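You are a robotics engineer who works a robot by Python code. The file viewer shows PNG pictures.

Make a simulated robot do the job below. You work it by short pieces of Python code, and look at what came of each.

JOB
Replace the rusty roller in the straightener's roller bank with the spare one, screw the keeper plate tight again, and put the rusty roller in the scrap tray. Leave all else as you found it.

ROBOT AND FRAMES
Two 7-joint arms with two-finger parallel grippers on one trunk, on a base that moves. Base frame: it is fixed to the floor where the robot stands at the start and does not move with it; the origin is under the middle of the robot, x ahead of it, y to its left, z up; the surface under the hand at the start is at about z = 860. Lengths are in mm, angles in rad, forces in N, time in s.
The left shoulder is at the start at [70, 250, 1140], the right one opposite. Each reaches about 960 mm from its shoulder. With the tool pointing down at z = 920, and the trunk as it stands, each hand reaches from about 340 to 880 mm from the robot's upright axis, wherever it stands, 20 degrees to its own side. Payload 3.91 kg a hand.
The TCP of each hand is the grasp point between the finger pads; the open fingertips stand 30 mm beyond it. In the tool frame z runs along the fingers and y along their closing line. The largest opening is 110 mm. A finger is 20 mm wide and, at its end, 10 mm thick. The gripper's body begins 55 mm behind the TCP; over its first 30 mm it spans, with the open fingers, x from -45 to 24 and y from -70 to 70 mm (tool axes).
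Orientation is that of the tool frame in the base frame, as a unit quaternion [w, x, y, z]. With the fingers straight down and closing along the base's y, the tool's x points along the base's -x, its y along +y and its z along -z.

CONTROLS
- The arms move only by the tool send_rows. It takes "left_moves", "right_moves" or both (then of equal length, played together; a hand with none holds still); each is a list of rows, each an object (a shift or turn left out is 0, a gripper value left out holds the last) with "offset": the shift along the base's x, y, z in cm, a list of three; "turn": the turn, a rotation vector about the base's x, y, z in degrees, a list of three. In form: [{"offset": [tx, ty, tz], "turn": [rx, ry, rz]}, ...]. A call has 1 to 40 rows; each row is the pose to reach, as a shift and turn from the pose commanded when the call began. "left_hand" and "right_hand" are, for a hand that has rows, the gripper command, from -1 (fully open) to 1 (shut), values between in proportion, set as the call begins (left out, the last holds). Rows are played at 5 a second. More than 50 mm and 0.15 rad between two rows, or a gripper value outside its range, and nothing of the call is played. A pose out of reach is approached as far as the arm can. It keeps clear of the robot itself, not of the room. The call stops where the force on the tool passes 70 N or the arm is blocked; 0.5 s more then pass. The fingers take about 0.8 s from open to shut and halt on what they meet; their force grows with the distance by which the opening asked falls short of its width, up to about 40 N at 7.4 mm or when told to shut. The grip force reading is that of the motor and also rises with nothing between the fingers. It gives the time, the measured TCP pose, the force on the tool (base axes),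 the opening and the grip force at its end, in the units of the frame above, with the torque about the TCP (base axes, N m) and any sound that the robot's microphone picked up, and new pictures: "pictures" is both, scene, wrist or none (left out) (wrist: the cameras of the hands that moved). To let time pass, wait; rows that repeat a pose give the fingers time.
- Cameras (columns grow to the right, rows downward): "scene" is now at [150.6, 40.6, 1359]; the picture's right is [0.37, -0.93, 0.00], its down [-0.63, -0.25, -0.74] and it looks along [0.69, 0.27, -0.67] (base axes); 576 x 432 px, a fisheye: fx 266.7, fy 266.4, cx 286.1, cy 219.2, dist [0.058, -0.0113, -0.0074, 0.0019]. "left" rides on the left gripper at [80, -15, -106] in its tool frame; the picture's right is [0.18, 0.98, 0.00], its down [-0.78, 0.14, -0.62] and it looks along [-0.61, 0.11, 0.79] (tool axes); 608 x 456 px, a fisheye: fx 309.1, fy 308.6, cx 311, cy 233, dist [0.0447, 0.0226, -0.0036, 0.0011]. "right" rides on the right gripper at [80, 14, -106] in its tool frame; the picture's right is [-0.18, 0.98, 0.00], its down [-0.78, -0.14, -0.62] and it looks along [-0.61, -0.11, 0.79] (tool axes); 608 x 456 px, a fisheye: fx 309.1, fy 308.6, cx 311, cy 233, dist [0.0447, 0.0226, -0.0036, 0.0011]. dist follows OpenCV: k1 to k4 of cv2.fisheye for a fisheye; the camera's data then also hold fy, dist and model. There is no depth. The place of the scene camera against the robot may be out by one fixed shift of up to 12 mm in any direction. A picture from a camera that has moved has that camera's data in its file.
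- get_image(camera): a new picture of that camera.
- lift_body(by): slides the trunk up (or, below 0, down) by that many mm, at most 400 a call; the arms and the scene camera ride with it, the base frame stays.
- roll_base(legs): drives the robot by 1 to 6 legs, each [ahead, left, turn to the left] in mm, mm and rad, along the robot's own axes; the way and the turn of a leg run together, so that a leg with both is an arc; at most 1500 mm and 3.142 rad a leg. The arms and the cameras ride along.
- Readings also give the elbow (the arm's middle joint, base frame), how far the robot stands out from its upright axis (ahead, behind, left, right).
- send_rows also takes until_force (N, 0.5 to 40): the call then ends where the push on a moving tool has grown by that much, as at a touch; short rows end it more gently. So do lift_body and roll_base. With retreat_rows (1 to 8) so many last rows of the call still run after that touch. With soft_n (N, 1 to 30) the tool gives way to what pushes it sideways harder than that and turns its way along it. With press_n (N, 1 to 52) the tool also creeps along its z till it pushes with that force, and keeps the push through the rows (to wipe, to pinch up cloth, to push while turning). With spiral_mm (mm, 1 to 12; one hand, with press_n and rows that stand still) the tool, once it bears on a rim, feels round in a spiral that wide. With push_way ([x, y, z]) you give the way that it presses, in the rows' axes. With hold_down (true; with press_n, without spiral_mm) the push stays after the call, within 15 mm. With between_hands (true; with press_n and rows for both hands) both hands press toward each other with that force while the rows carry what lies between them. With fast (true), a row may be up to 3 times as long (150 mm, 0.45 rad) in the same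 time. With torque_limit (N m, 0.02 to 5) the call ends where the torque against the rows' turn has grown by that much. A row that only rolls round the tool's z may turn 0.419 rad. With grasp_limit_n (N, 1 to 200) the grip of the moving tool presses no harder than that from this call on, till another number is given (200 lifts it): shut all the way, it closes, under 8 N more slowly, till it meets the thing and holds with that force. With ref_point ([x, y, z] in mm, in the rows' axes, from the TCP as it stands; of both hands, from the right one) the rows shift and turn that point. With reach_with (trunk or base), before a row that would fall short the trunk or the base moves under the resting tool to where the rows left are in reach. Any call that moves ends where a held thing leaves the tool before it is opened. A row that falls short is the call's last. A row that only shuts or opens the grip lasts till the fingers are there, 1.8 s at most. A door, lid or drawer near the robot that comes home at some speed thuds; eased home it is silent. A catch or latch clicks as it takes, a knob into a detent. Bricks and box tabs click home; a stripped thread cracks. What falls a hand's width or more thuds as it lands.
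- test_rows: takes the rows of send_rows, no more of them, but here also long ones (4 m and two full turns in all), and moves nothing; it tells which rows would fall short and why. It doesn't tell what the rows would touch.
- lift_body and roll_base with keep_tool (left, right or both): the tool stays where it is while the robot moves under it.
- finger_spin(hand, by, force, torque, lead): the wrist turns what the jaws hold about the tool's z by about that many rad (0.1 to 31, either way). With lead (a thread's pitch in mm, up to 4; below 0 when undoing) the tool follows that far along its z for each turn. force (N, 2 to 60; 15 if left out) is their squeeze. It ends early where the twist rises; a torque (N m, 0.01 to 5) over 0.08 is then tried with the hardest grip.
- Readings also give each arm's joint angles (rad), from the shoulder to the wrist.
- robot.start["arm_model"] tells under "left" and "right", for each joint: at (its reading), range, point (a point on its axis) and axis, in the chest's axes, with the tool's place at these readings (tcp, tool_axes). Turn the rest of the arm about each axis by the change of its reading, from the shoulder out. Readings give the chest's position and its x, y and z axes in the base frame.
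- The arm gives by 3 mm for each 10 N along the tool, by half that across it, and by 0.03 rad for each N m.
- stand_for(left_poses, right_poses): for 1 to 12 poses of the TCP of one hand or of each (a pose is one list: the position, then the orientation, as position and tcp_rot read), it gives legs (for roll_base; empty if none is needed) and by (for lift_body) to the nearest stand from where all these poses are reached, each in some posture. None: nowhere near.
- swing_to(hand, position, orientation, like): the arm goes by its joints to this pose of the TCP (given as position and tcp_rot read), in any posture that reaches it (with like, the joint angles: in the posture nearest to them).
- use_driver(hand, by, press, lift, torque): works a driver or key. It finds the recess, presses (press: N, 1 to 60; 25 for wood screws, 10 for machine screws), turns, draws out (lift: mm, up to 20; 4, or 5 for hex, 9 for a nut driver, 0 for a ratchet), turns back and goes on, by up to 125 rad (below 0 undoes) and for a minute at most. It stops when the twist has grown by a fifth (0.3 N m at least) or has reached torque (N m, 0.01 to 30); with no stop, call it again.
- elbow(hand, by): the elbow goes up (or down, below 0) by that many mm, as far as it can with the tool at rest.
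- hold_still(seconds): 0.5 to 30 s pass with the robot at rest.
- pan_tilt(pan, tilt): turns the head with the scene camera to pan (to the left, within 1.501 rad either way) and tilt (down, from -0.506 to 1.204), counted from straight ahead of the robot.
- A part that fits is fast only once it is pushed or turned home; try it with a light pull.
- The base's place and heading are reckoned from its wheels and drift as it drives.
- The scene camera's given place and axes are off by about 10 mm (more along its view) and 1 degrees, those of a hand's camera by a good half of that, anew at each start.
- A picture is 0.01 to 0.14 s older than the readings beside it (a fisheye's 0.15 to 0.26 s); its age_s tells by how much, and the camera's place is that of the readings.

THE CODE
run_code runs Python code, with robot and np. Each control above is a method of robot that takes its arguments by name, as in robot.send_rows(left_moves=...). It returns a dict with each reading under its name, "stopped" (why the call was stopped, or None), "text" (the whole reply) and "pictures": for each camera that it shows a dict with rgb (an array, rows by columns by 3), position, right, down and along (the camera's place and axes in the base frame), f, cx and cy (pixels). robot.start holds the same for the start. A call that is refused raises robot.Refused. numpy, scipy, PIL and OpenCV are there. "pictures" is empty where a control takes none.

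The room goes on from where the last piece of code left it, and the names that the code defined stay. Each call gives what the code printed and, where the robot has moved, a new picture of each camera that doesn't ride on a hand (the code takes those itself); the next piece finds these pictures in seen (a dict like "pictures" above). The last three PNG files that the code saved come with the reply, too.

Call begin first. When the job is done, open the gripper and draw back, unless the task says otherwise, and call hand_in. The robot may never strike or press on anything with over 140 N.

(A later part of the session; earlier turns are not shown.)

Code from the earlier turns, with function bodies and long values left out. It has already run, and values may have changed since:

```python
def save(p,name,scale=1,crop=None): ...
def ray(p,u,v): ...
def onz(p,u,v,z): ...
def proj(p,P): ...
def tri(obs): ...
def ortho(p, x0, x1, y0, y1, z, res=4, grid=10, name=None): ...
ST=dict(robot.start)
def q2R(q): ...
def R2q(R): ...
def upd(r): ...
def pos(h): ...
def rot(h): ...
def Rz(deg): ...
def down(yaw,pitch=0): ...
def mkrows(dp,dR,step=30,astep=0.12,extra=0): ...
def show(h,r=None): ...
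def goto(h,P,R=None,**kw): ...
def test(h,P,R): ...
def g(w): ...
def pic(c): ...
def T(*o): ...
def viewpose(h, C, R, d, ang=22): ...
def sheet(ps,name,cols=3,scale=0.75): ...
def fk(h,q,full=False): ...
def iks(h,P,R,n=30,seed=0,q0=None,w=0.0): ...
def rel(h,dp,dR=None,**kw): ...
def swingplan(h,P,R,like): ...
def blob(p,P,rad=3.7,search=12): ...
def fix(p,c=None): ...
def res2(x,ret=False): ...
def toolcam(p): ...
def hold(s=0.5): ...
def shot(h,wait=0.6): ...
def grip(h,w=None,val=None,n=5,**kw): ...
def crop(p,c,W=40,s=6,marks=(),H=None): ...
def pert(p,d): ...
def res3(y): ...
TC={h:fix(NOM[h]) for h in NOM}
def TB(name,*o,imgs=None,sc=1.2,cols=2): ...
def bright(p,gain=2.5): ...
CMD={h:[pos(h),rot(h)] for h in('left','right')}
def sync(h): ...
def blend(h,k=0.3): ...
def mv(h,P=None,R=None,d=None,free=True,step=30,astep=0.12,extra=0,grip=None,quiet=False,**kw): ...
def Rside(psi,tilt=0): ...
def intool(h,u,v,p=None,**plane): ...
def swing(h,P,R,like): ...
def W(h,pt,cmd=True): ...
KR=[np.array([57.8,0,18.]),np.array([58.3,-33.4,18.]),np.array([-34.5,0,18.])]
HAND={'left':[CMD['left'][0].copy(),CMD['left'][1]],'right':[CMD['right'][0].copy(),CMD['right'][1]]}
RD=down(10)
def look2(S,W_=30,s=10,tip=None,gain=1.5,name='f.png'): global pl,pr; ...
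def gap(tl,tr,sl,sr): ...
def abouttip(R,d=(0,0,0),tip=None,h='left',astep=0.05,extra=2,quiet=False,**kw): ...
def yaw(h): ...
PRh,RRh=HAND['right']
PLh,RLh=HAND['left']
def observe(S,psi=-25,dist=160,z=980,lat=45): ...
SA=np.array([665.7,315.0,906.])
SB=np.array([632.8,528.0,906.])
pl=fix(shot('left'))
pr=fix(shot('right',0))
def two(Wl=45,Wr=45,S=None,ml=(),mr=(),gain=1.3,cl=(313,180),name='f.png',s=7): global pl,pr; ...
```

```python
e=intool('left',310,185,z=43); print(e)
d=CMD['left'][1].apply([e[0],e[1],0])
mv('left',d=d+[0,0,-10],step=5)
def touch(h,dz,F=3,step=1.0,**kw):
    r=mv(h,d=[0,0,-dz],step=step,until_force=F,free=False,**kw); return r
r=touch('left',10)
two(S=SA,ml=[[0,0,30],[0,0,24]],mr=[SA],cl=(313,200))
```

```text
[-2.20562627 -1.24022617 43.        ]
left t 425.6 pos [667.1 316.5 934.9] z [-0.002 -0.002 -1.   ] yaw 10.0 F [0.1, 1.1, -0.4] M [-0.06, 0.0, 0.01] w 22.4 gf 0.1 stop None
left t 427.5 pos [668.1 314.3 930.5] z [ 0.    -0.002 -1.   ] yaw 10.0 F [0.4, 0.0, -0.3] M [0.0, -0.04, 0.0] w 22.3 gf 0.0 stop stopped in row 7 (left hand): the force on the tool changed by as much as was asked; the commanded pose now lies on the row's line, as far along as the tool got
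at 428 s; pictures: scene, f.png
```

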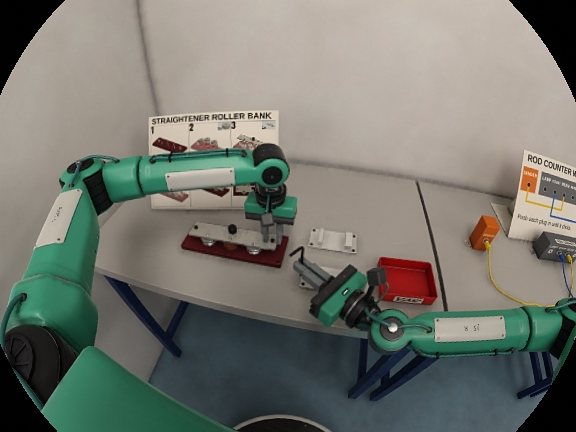

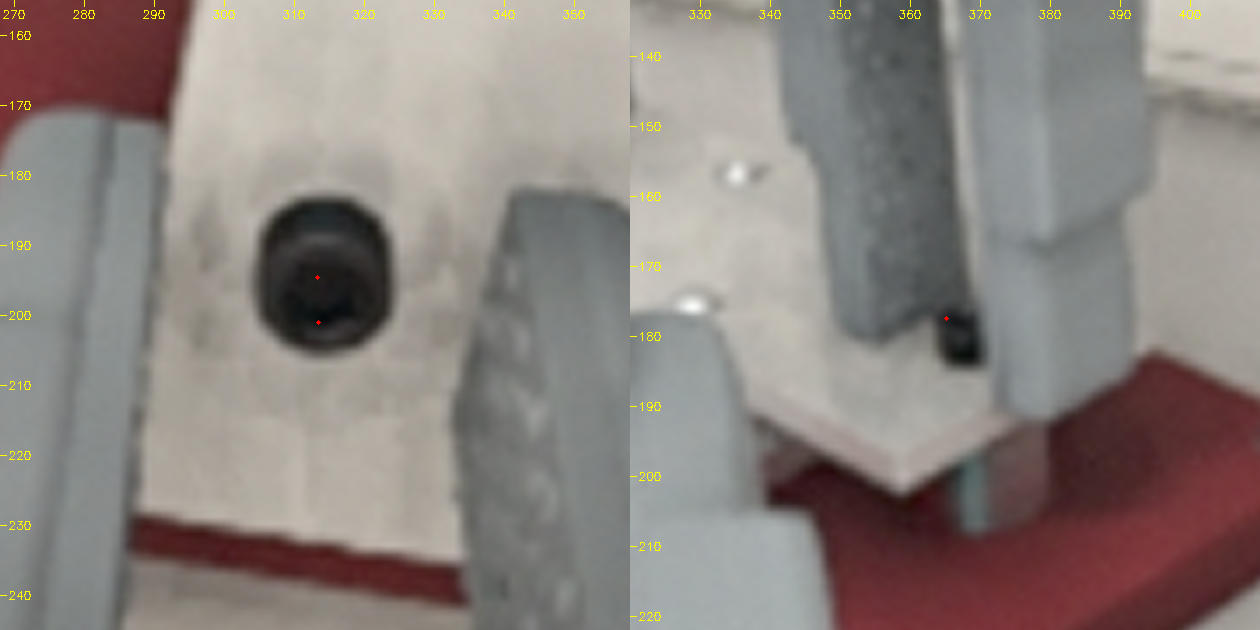

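```python
e=intool('left',314.4,194.4,z=27); print(e)
mv('left',d=CMD['left'][1].apply([e[0],e[1],0])+[0,0,0.8],extra=2,grip=g(14))
grip('left',val=1.0,n=6,grasp_limit_n=15)
two(S=SA,ml=[[0,0,30],[0,0,24]],mr=[SA],cl=(313,200),name='f0.png')
PA=pos('left').copy(); print(ST['left_joint angles'])
r=upd(robot.finger_spin(hand='left',by=-12.5,force=15,lead=-1.0)); print(r['text']); sync('left')
two(S=SA,ml=[[0,0,30],[0,0,24]],mr=[SA],cl=(313,200))
```

```text
[ 1.9330029   0.15816477 27.        ]
left t 428.8 pos [666.9 313.6 931. ] z [-0.002 -0.002 -1.   ] yaw 9.9 F [0.9, -0.2, 0.3] M [-0.01, 0.03, 0.03] w 14.4 gf 0.1 stop None
left t 430.6 pos [667.1 313.9 930.8] z [ 0.    -0.004 -1.   ] yaw 10.0 F [-0.3, -1.7, -0.5] M [-0.06, 0.06, 0.04] w 8.3 gf 26.8 stop None
[1.491, 0.857, -1.58, 1.859, 1.499, -1.515, 1.183]
time_s: 481.3
left_position: [666.8, 313.6, 933.7]
left_tcp_rot: [-0.005, -0.056, 0.998, 0.005]
left_ft_force: [0.5, -0.3, -0.1]
left_mean force: [0.03, -0.05, 0.11]
left_moment: [0.04, 0.02, -0.01]
left_gripper_width: 15.3
left_grasp_force: 0.0
left_joint angles: [1.075, 0.766, -1.021, 1.852, 1.276, -1.852, 1.068]
left_elbow: [440.7, 593.1, 1033.3]
right_position: [557.7, 188.7, 974.8]
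right_tcp_rot: [-0.378, 0.598, 0.38, 0.596]
right_ft_force: [0.1, -0.2, -0.5]
right_mean force: [-0.04, 0.1, -0.1]
right_moment: [-0.01, 0.02, -0.01]
right_gripper_width: 4.2
right_grasp_force: 39.7
right_joint angles: [1.269, 0.49, -1.836, 2.143, -0.716, -0.618, -1.257]
right_elbow: [512.4, -346.6, 1050.9]
trunk travel left (down, up): [-602.0, 338.0]
robot x, y, heading: [98.8, 78.0, -0.002]
stands out: [623.0, 290.0, 600.0, 495.0]
chest position: [103.5, 80.9, 1166.4]
chest axes: [[1.0, -0.0057, -0.0039], [0.0057, 1.0, -0.0006], [0.0039, 0.0006, 1.0]]
head pan, tilt: [0.375, 0.737]
fingers rolled: -12.497
strokes: 5
at 482 s; pictures: scene, f0.png, f.png
```

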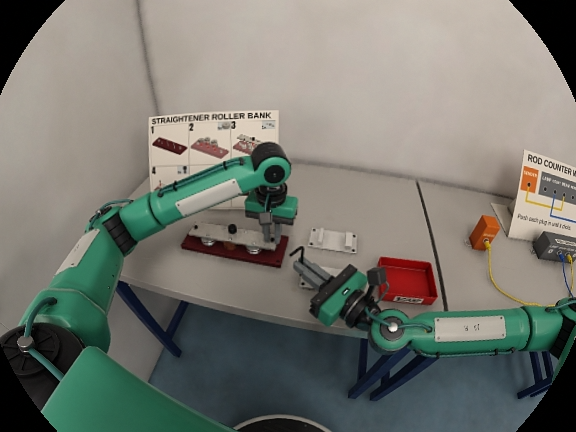

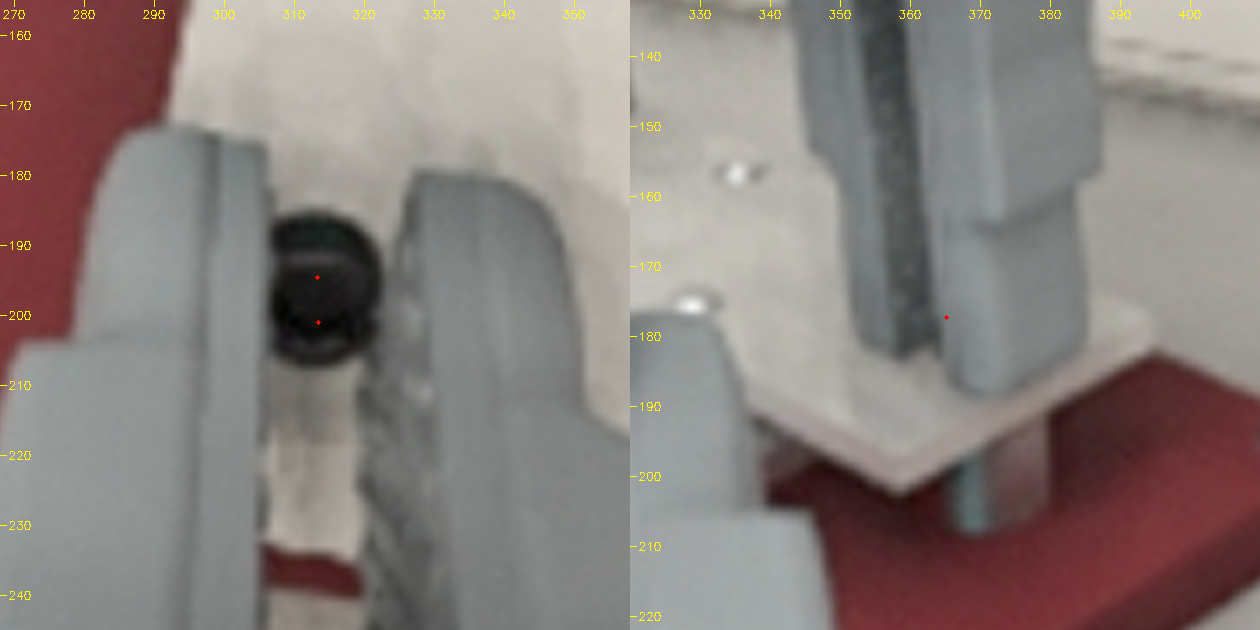

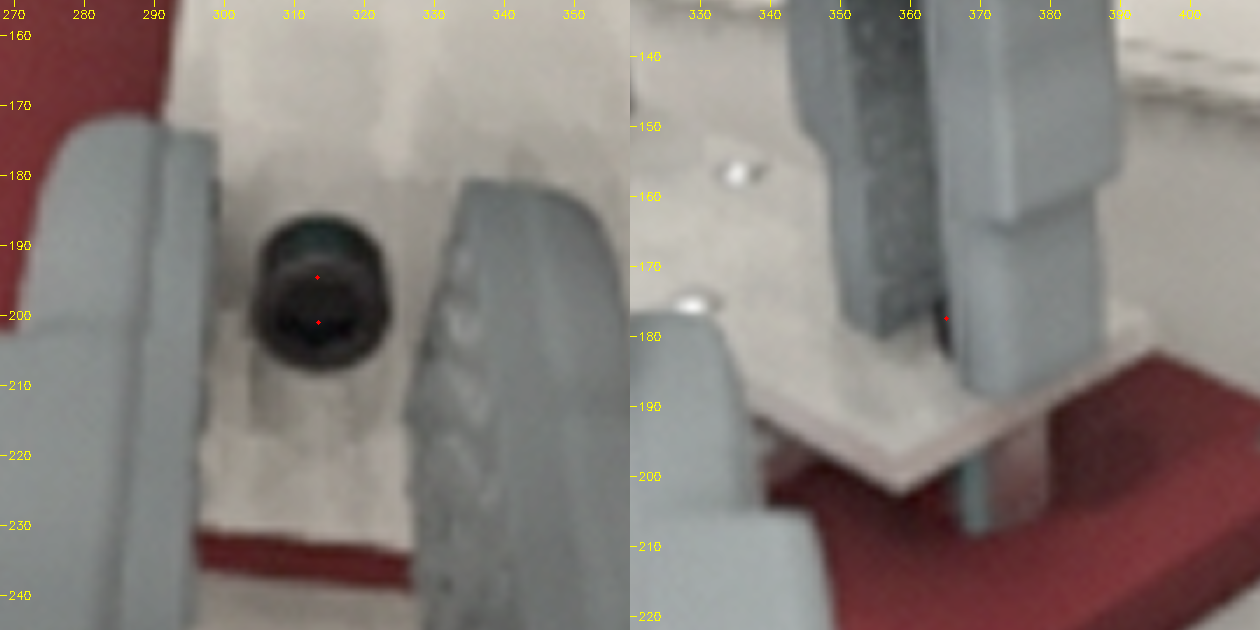

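```python
r=upd(robot.elbow(hand='left',by=130)); print(ST['left_elbow'],ST['left_joint angles'])
mv('left',[666.9,313.7,932.2],down(10),extra=2)
r=upd(robot.finger_spin(hand='left',by=-31,force=15,lead=-0.8)); print('\n'.join(r['text'].split('\n')[-4:])); sync('left'); show('left',r); print(ST['left_elbow'],ST['left_joint angles'])
two(S=SA,ml=[[0,0,30],[0,0,24]],mr=[SA],cl=(313,200))
```

```text
[451.0, 612.4, 1142.3] [1.503, 0.848, -1.576, 1.852, 1.513, -1.539, 1.126]
left t 484.0 pos [666.7 313.5 932.3] z [ 0.006 -0.001 -1.   ] yaw 10.2 F [-0.4, -0.5, 0.3] M [-0.02, 0.0, -0.01] w 15.3 gf 0.1 stop None
chest axes: [[1.0, -0.0057, -0.0038], [0.0057, 1.0, -0.0006], [0.0038, 0.0006, 1.0]]
head pan, tilt: [0.375, 0.737]
fingers rolled: -17.104
strokes: 6
left t 548.5 pos [667.2 315.1 933. ] z [-0.004 -0.01  -1.   ] yaw 91.3 F [0.4, 0.1, 0.2] M [-0.01, -0.03, 0.01] w 15.8 gf 0.3 stop None
[436.5, 573.8, 986.5] [0.946, 0.698, -0.817, 1.857, 1.183, -1.97, 2.496]
at 549 s; pictures: scene, f.png
```

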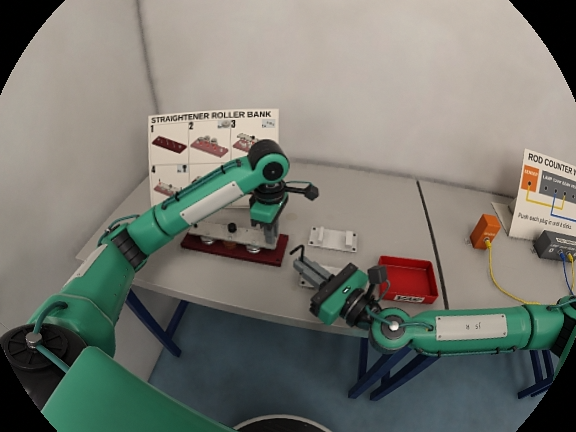

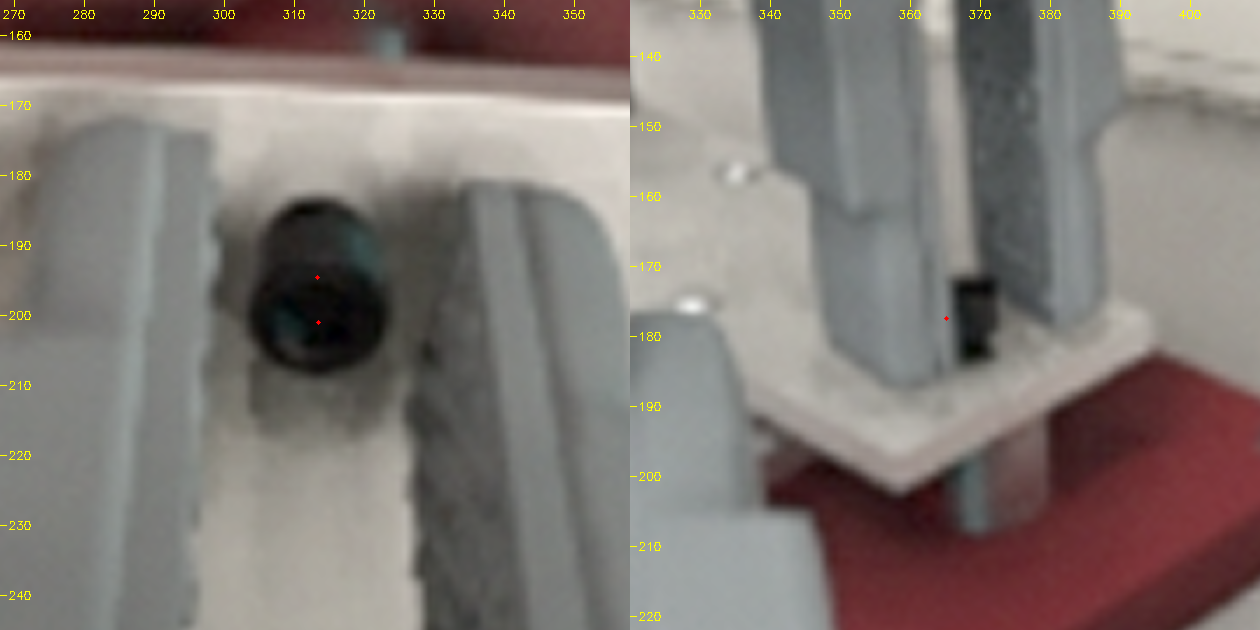

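```python
def elbow_up(h='left',z=1160):
    dz=z-ST[h+'_elbow'][2]
    if dz>15: upd(robot.elbow(hand=h,by=float(dz)))
    print('elbow',ST[h+'_elbow'],ST[h+'_joint angles'])
def tail(r):
    t=r['text'].split('\n'); i=[k for k,s in enumerate(t) if s.startswith('head pan')][0]; print('>>',' | '.join(t[i+1:]))
elbow_up()
mv('left',[666.9,313.9,933.5],down(10),extra=2)
r=upd(robot.finger_spin(hand='left',by=-16,force=15,lead=-0.8)); tail(r); sync('left'); show('left',r); print(ST['left_elbow'],ST['left_joint angles'])
two(S=SA,ml=[[0,0,30],[0,0,24]],mr=[SA],cl=(313,200))
```

```text
elbow [449.3, 616.6, 1147.6] [1.515, 0.857, -1.599, 1.855, 1.52, -1.506, 2.599]
left t 553.9 pos [665.5 314.5 934.7] z [ 0.    -0.004 -1.   ] yaw 10.1 F [-0.5, 0.0, 0.4] M [0.0, 0.01, 0.01] w 15.8 gf 0.0 stop None
>> fingers rolled: -4.538 | strokes: 2 | stopped: it has come off its thread and is still held
left t 569.4 pos [668.7 314.5 940.8] z [ 0.001 -0.004 -1.   ] yaw 90.0 F [-0.4, 0.6, 0.2] M [0.0, -0.01, 0.02] w 9.0 gf 22.5 stop it has come off its thread and is still held
[442.9, 609.7, 1086.0] [1.257, 0.829, -1.248, 1.859, 1.388, -1.71, 2.559]
at 570 s; pictures: scene, f.png
```

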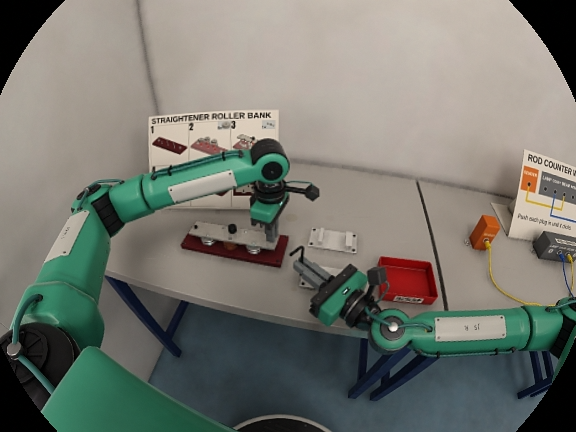

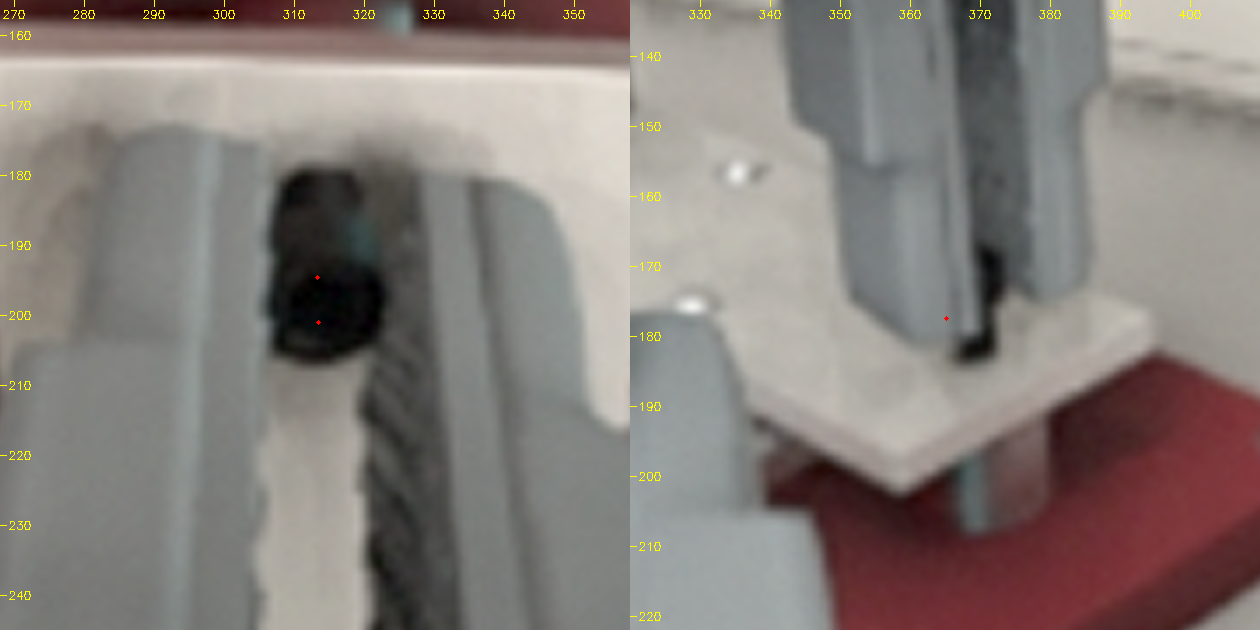

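```python
mv('left',d=[0,0,12],step=1.5,until_force=6,free=False)
mv('left',d=[0,0,15],step=5)
two(S=pos('left')-[0,0,30],ml=[[0,0,30],[0,0,24]],mr=[],cl=(313,190),Wl=35,s=9)
```

```text
left t 572.0 pos [665.4 314.6 954. ] z [ 0.001 -0.004 -1.   ] yaw 90.0 F [-0.5, 0.5, 1.2] M [0.02, 0.01, 0.01] w 9.0 gf 22.4 stop None
left t 572.9 pos [666.7 314.2 967.5] z [ 0.001 -0.004 -1.   ] yaw 90.0 F [0.0, -0.3, -0.3] M [-0.02, 0.0, -0.02] w 9.0 gf 22.5 stop None
at 574 s; pictures: scene, f.png
```

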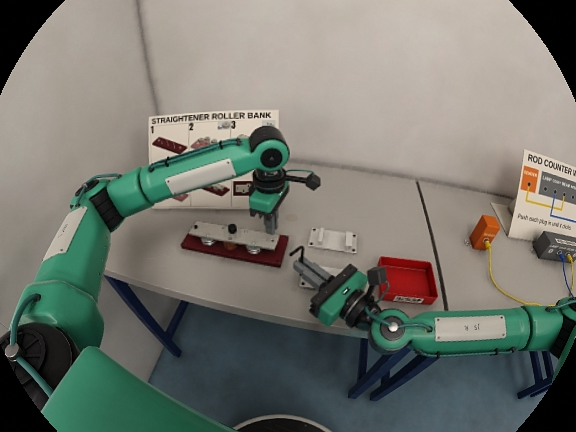

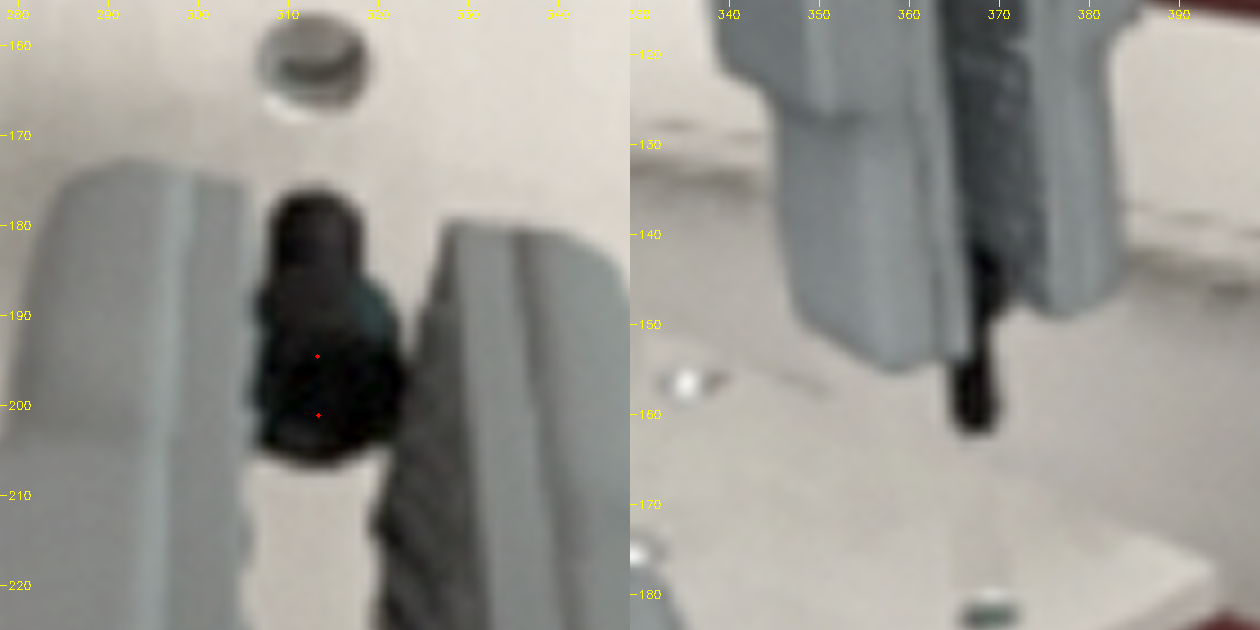

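```python
H1=np.array([630,162,876.]); H2=np.array([625.3,193,876.])
STIP=intool('left',313,180.3,z=42.5); print(STIP)
observe(H1,z=960,dist=150)
elbow_up()
mv('left',[660,300,990],down(10))
mv('left',H1+[0,0,60]-RD.apply(STIP),RD)
mv('left',H1+[0,0,10]-RD.apply(STIP),RD,step=12)
two(S=H1,ml=[STIP,STIP+[0,0,10]],mr=[H1,W('left',STIP)],cl=(313,180),Wl=30,s=10)
```

```text
[ 1.11415906 -0.26804386 42.5       ]
right t 575.1 pos [526.9  43.2 959.3] z [ 0.423  0.906 -0.003] yaw -84.1 F [0.4, -0.6, 0.2] M [-0.03, 0.01, 0.05] w 4.2 gf 39.9 stop None
elbow [447.5, 613.9, 1134.0] [1.438, 0.852, -1.417, 1.864, 1.499, -1.646, 2.578]
left t 579.3 pos [656.3 301.9 990.3] z [ 0.002 -0.004 -1.   ] yaw 10.1 F [0.4, -0.3, 0.4] M [0.03, 0.02, -0.05] w 9.0 gf 22.9 stop None
left t 580.9 pos [628.8 164.8 979.1] z [ 0.002 -0.002 -1.   ] yaw 10.2 F [-0.2, 0.3, 0.6] M [0.01, 0.01, -0.01] w 9.0 gf 23.0 stop None
left t 582.3 pos [630.  162.9 928. ] z [ 0.    -0.002 -1.   ] yaw 10.1 F [-0.2, 0.8, -0.9] M [-0.05, 0.01, -0.02] w 9.0 gf 22.4 stop None
at 583 s; pictures: scene, f.png
```

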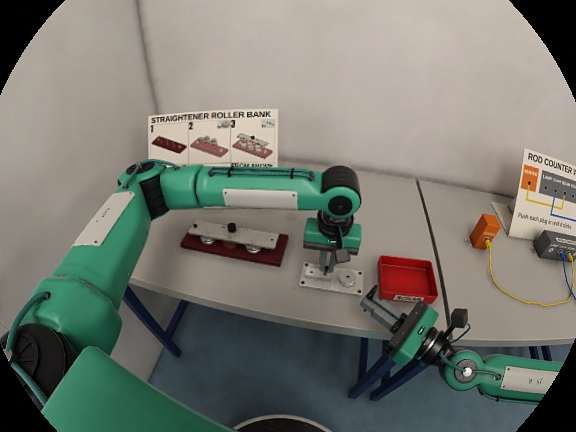

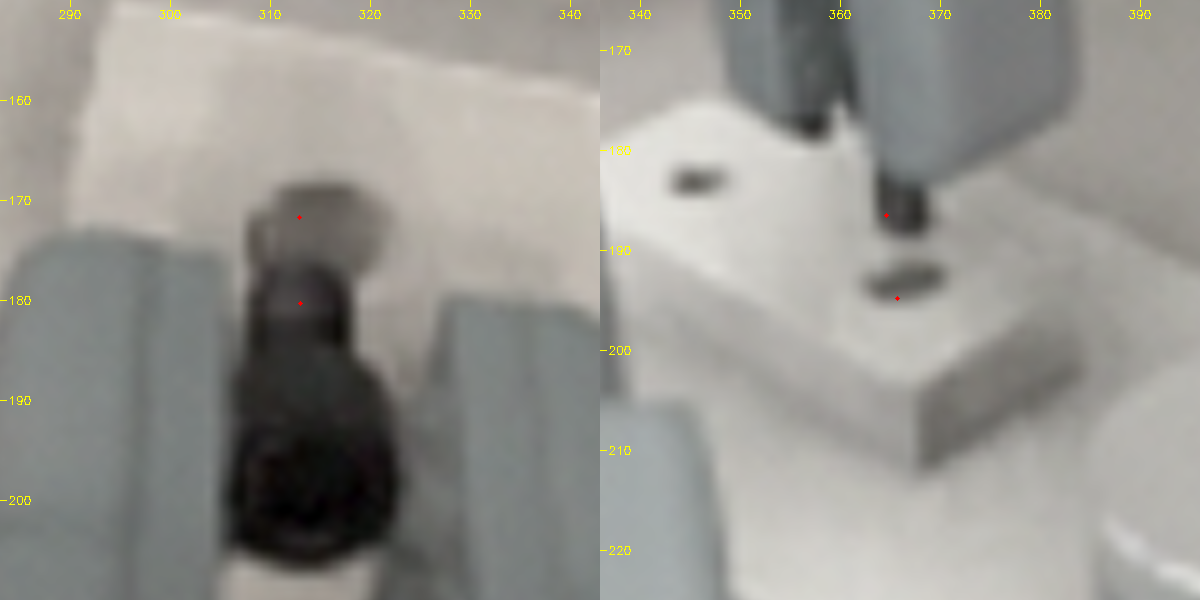

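```python
d=gap((313,180.3),(366.3,187.2),(314.8,173.8),(366.5,193))
mv('left',d=[d[0],d[1],d[2]+2],extra=2)
two(S=H1,ml=[STIP],mr=[],cl=(313,180),Wl=30,s=10,name='f0.png')
z0=CMD['left'][0][2]
r=touch('left',13,F=3)
print('went',z0-pos('left')[2])
two(S=H1,ml=[STIP],mr=[],cl=(313,180),Wl=30,s=10)
```

```text
tip [631.1 162.1 884.2] [array([-0.4,  0.7]), array([-0.4,  0.2])] target [630.9 162.9 876.9] [array([-0.7,  1.1]), array([-0.6,  0.4])] diff [-0.17  0.84 -7.28]
left t 583.6 pos [631.3 163.1 923. ] z [ 0.002 -0.002 -1.   ] yaw 10.1 F [-0.4, 0.0, 0.2] M [0.02, 0.0, -0.01] w 9.0 gf 22.8 stop None
left t 585.6 pos [629.1 162.7 919.8] z [ 0.002 -0.002 -1.   ] yaw 10.1 F [0.5, 0.2, -1.0] M [0.01, 0.0, 0.0] w 9.0 gf 22.7 stop stopped in row 4 (left hand): the force on the tool changed by as much as was asked; the commanded pose now lies on the row's line, as far along as the tool got
went 3.248406800300586
at 586 s; pictures: scene, f0.png, f.png
```

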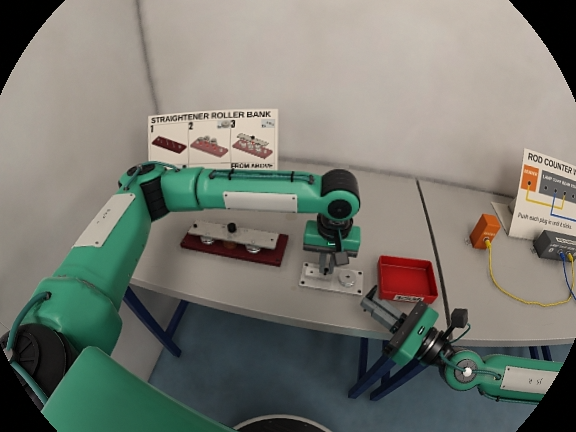

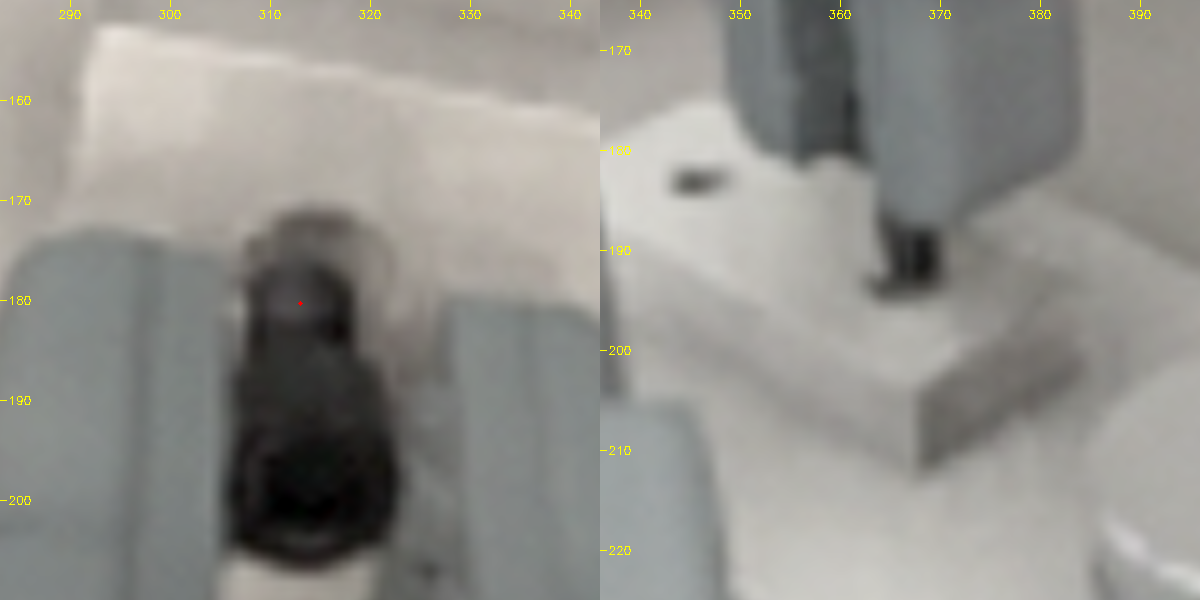

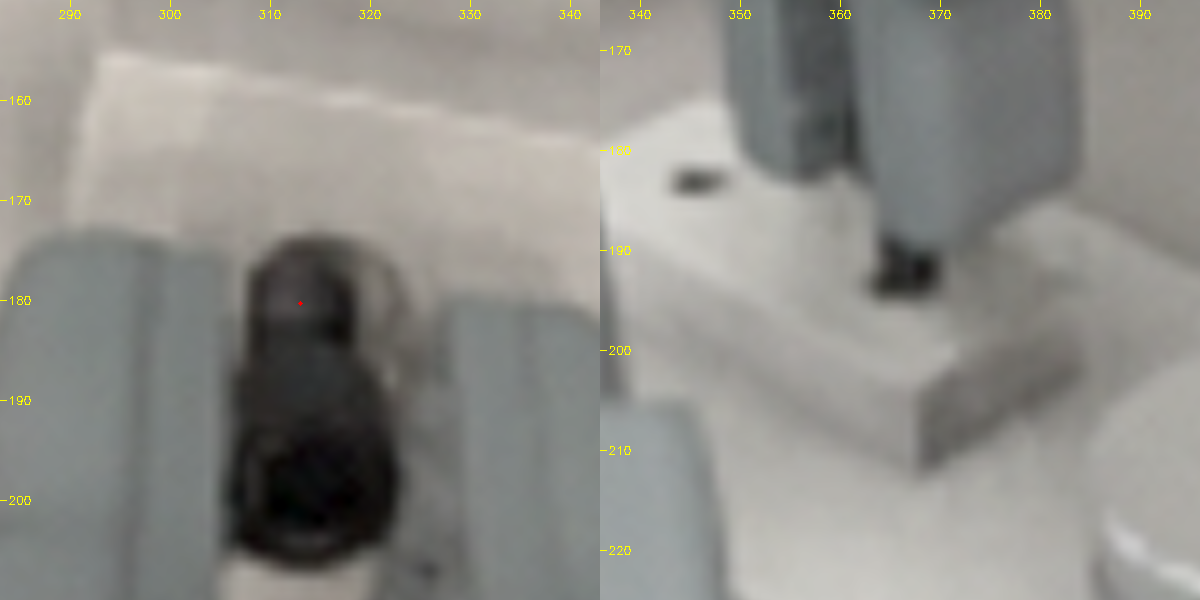

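```python
mv('left',d=RD.apply([0.2,1.2,0])+[0,0,0.7],extra=2)
z0=CMD['left'][0][2]
r=touch('left',11,F=3)
print('went',z0-pos('left')[2])
two(S=H1,ml=[STIP],mr=[],cl=(313,180),Wl=30,s=10)
```

```text
left t 586.8 pos [630.  162.2 921. ] z [ 0.002 -0.002 -1.   ] yaw 10.1 F [-0.6, 0.1, -0.2] M [0.03, 0.02, 0.0] w 9.0 gf 22.3 stop None
left t 589.4 pos [629.7 163.8 909.1] z [ 0.002 -0.002 -1.   ] yaw 10.1 F [0.8, 0.9, 1.5] M [0.04, -0.08, -0.02] w 9.0 gf 22.8 stop None
went 11.549999999999955
at 590 s; pictures: scene, f.png
```

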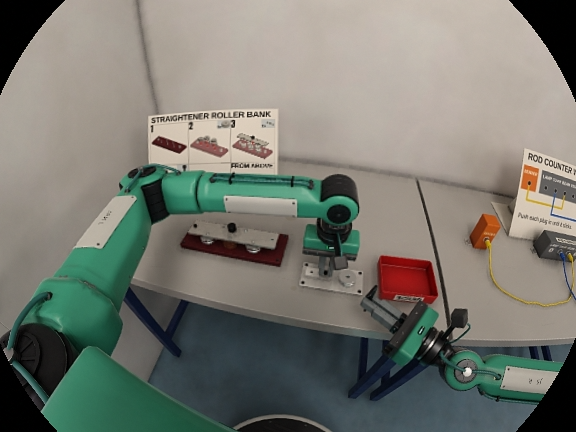

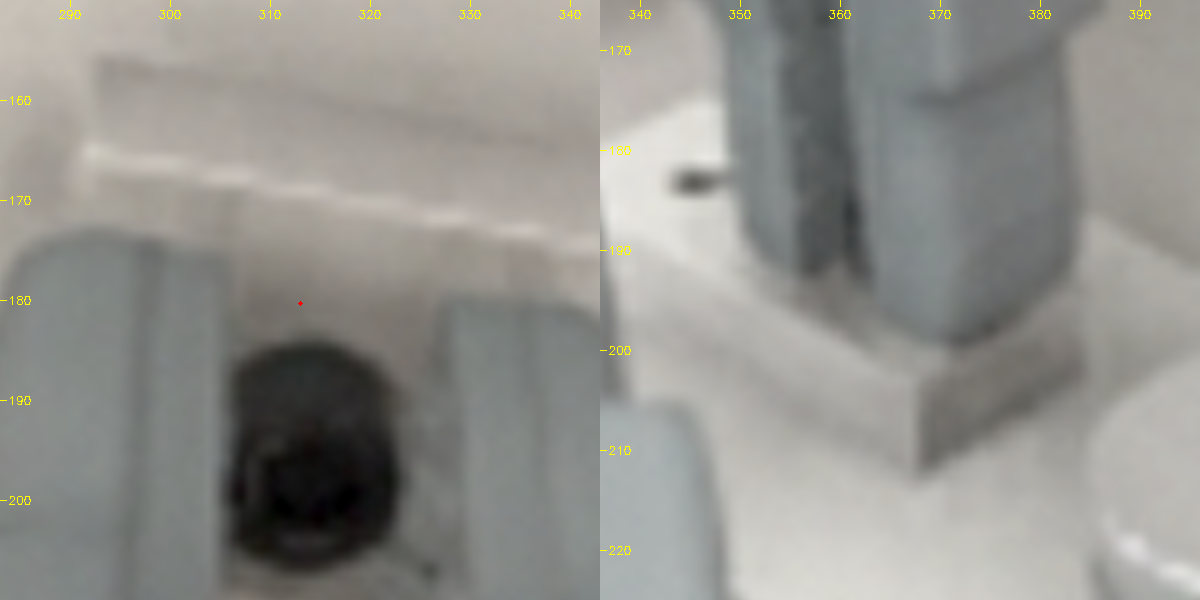

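```python
PARK1=pos('left').copy()
grip('left',20,n=4)
two(S=H1,ml=[[0,0,24]],mr=[],cl=(313,190),Wl=30,s=10,name='f0.png')
mv('left',d=[0,0,20],step=5); mv('left',d=[0,0,70])
mv('left',[SB[0],SB[1],1000],RD)
mv('right',d=[0,0,40]); observe(SB,z=1000,dist=165)
mv('left',[SB[0],SB[1],940],RD,step=15)
r=touch('left',13)
two(S=SB,ml=[[0,0,30],[0,0,24]],mr=[SB],cl=(313,200))
```

```text
left t 591.1 pos [629.5 163.8 909.3] z [ 0.002  0.    -1.   ] yaw 10.0 F [0.6, 0.2, -0.1] M [0.0, -0.02, 0.0] w 19.8 gf 0.1 stop None
left t 593.0 pos [629.5 162.5 930.4] z [ 0.002  0.    -1.   ] yaw 10.0 F [-0.7, -0.3, 0.0] M [0.04, -0.03, -0.01] w 19.8 gf 0.1 stop None
left t 594.0 pos [ 629.2  164.5 1000.6] z [ 0.002 -0.002 -1.   ] yaw 10.0 F [-0.1, -0.3, -0.1] M [-0.01, 0.02, -0.02] w 19.8 gf 0.0 stop None
left t 597.7 pos [634.6 528.8 997.8] z [ 0.002 -0.002 -1.   ] yaw 10.0 F [-0.3, 0.2, -0.4] M [0.01, 0.04, 0.02] w 19.8 gf 0.0 stop None
right t 598.5 pos [526.   45.8 999.9] z [ 0.424  0.905 -0.005] yaw -91.2 F [0.8, 0.0, -0.3] M [0.01, -0.01, -0.03] w 4.2 gf 40.4 stop None
right t 601.5 pos [522.6 393.5 999.3] z [ 0.426  0.905 -0.003] yaw -84.2 F [0.3, -0.1, 0.0] M [0.0, -0.04, -0.01] w 4.2 gf 39.5 stop None
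left t 602.7 pos [632.1 528.2 940.4] z [ 0.002 -0.002 -1.   ] yaw 10.0 F [0.5, -0.5, 0.1] M [-0.01, -0.03, -0.01] w 19.8 gf 0.0 stop None
left t 605.9 pos [632.3 528.  930.2] z [ 0.002 -0.002 -1.   ] yaw 10.0 F [0.9, -1.0, 1.2] M [0.0, 0.0, 0.01] w 19.7 gf 0.2 stop stopped in row 13 (left hand): the force on the tool changed by as much as was asked; the commanded pose now lies on the row's line, as far along as the tool got
at 607 s; pictures: scene, f0.png, f.png
```

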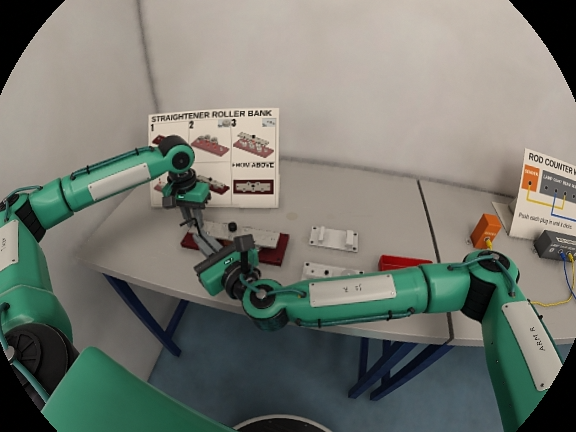

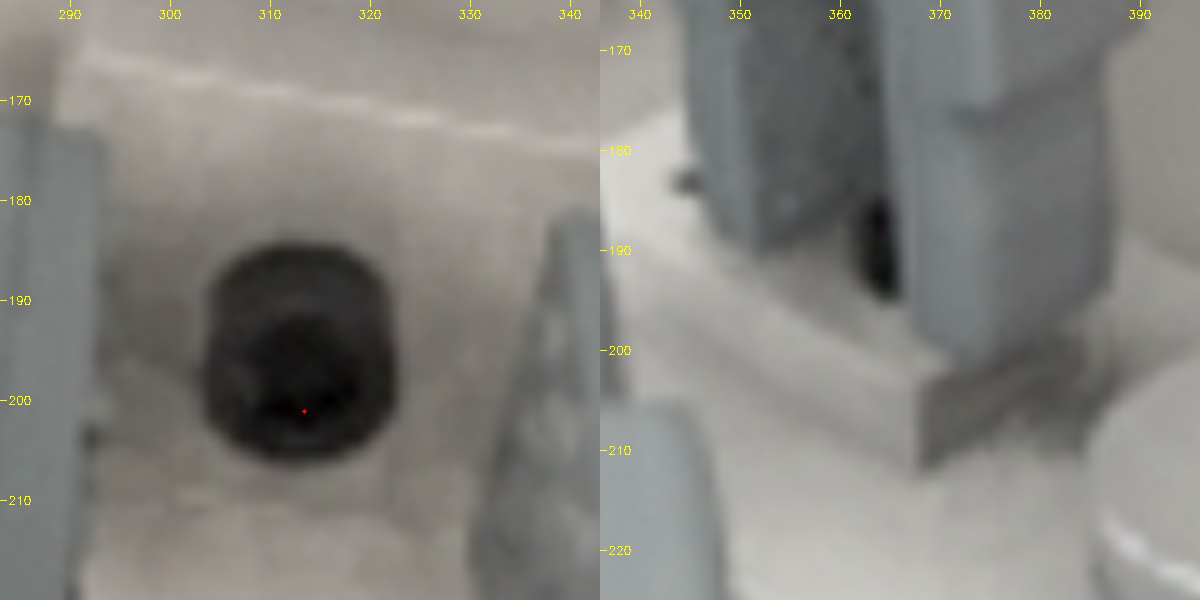

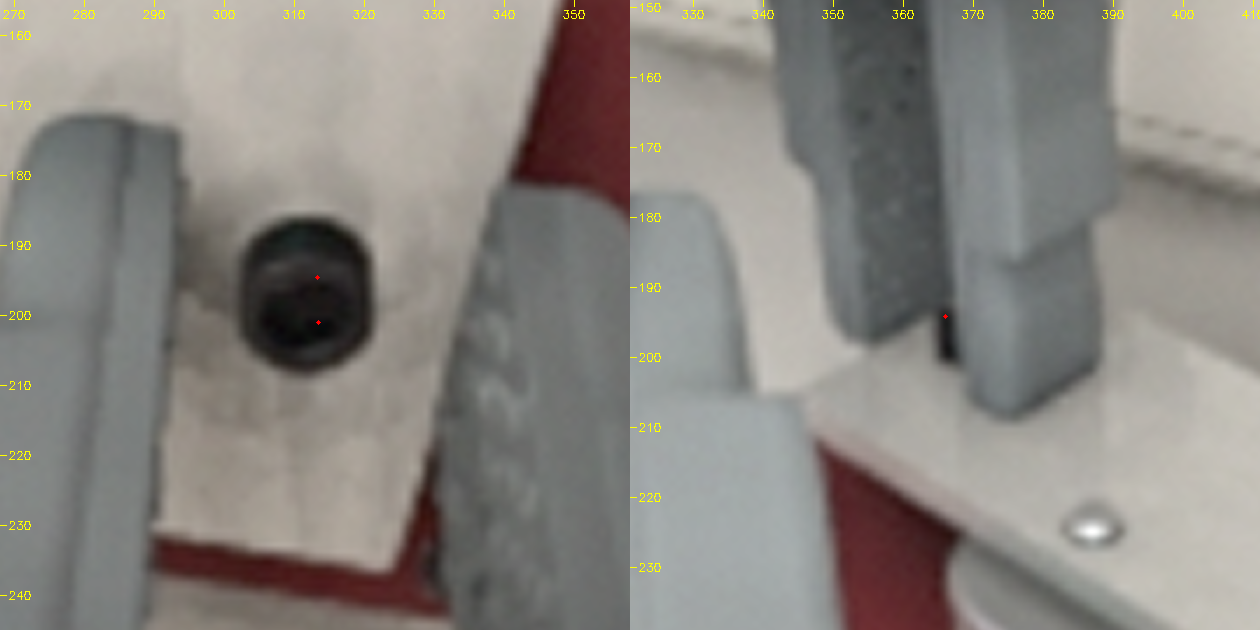

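```python
e=intool('left',311.8,197.3,z=26.7); print(e)
mv('left',d=CMD['left'][1].apply([e[0],e[1],0])+[0,0,0.8],extra=2,grip=g(14))
PB=CMD['left'][0].copy(); print(PB)
r=upd(robot.finger_spin(hand='left',by=-16,force=15,lead=-0.9)); tail(r); sync('left'); show('left',r); print(ST['left_elbow'],ST['left_joint angles'])
two(S=SB,ml=[[0,0,30],[0,0,24]],mr=[SB],cl=(313,200))
```

```text
[ 0.29142861 -0.79357134 26.7       ]
left t 607.2 pos [631.5 528.3 931.9] z [-0.002 -0.002 -1.   ] yaw 9.9 F [-0.7, 0.1, 0.4] M [-0.03, -0.01, 0.01] w 13.7 gf 0.0 stop None
[631.95539883 527.50754477 931.27083268]
>> fingers rolled: -16.005 | strokes: 7
left t 672.2 pos [632.8 528.8 934.9] z [-0.012  0.005 -1.   ] yaw 28.0 F [0.4, 0.6, 0.5] M [0.02, 0.01, 0.03] w 15.4 gf 0.0 stop None
[308.1, 684.0, 1043.5] [0.782, 1.141, -0.656, 1.829, 1.316, -1.817, 1.009]
at 673 s; pictures: scene, f.png
```

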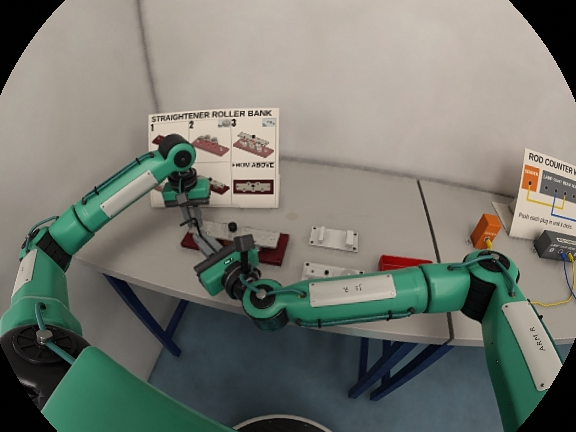

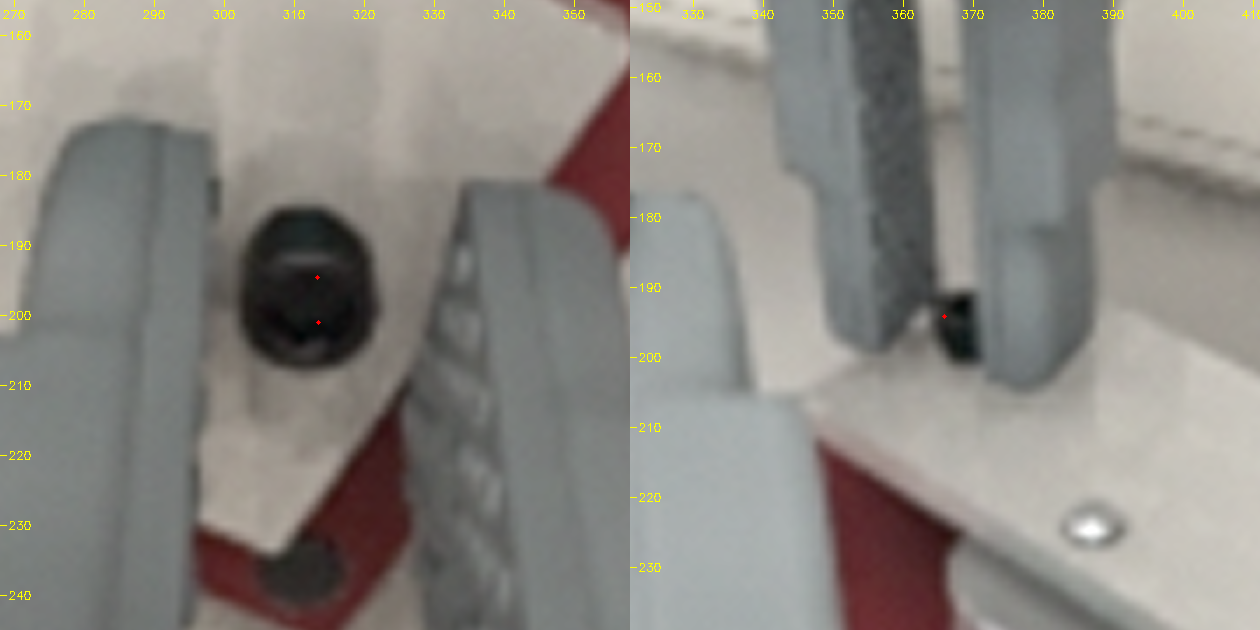

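```python
elbow_up(z=1150)
mv('left',[632.6,527.9,933.2],down(10),extra=2)
two(S=SB,ml=[[0,0,30],[0,0,24]],mr=[SB],cl=(313,200),name='f0.png')
r=upd(robot.finger_spin(hand='left',by=-15,force=15,lead=-1.0)); tail(r); sync('left'); show('left',r); print(ST['left_elbow'],ST['left_joint angles'])
two(S=SB,ml=[[0,0,30],[0,0,24]],mr=[SB],cl=(313,200))
```

```text
elbow [309.9, 704.3, 1134.3] [1.361, 1.269, -1.405, 1.829, 1.499, -1.564, 1.051]
left t 675.6 pos [633.7 526.2 932. ] z [ 0.005  0.007 -1.   ] yaw 10.0 F [0.3, -0.6, -0.8] M [0.01, -0.03, -0.01] w 15.4 gf 0.0 stop None
>> fingers rolled: -14.992 | strokes: 7 | stopped: it has come off its thread and is still held
left t 740.6 pos [633.1 526.6 939.1] z [ 0.006  0.    -1.   ] yaw -30.0 F [-0.3, -0.3, 0.1] M [-0.03, 0.04, 0.06] w 8.7 gf 14.7 stop it has come off its thread and is still held
[305.6, 691.8, 1057.3] [0.827, 1.175, -0.716, 1.843, 1.344, -1.777, 0.009]
at 741 s; pictures: scene, f0.png, f.png
```

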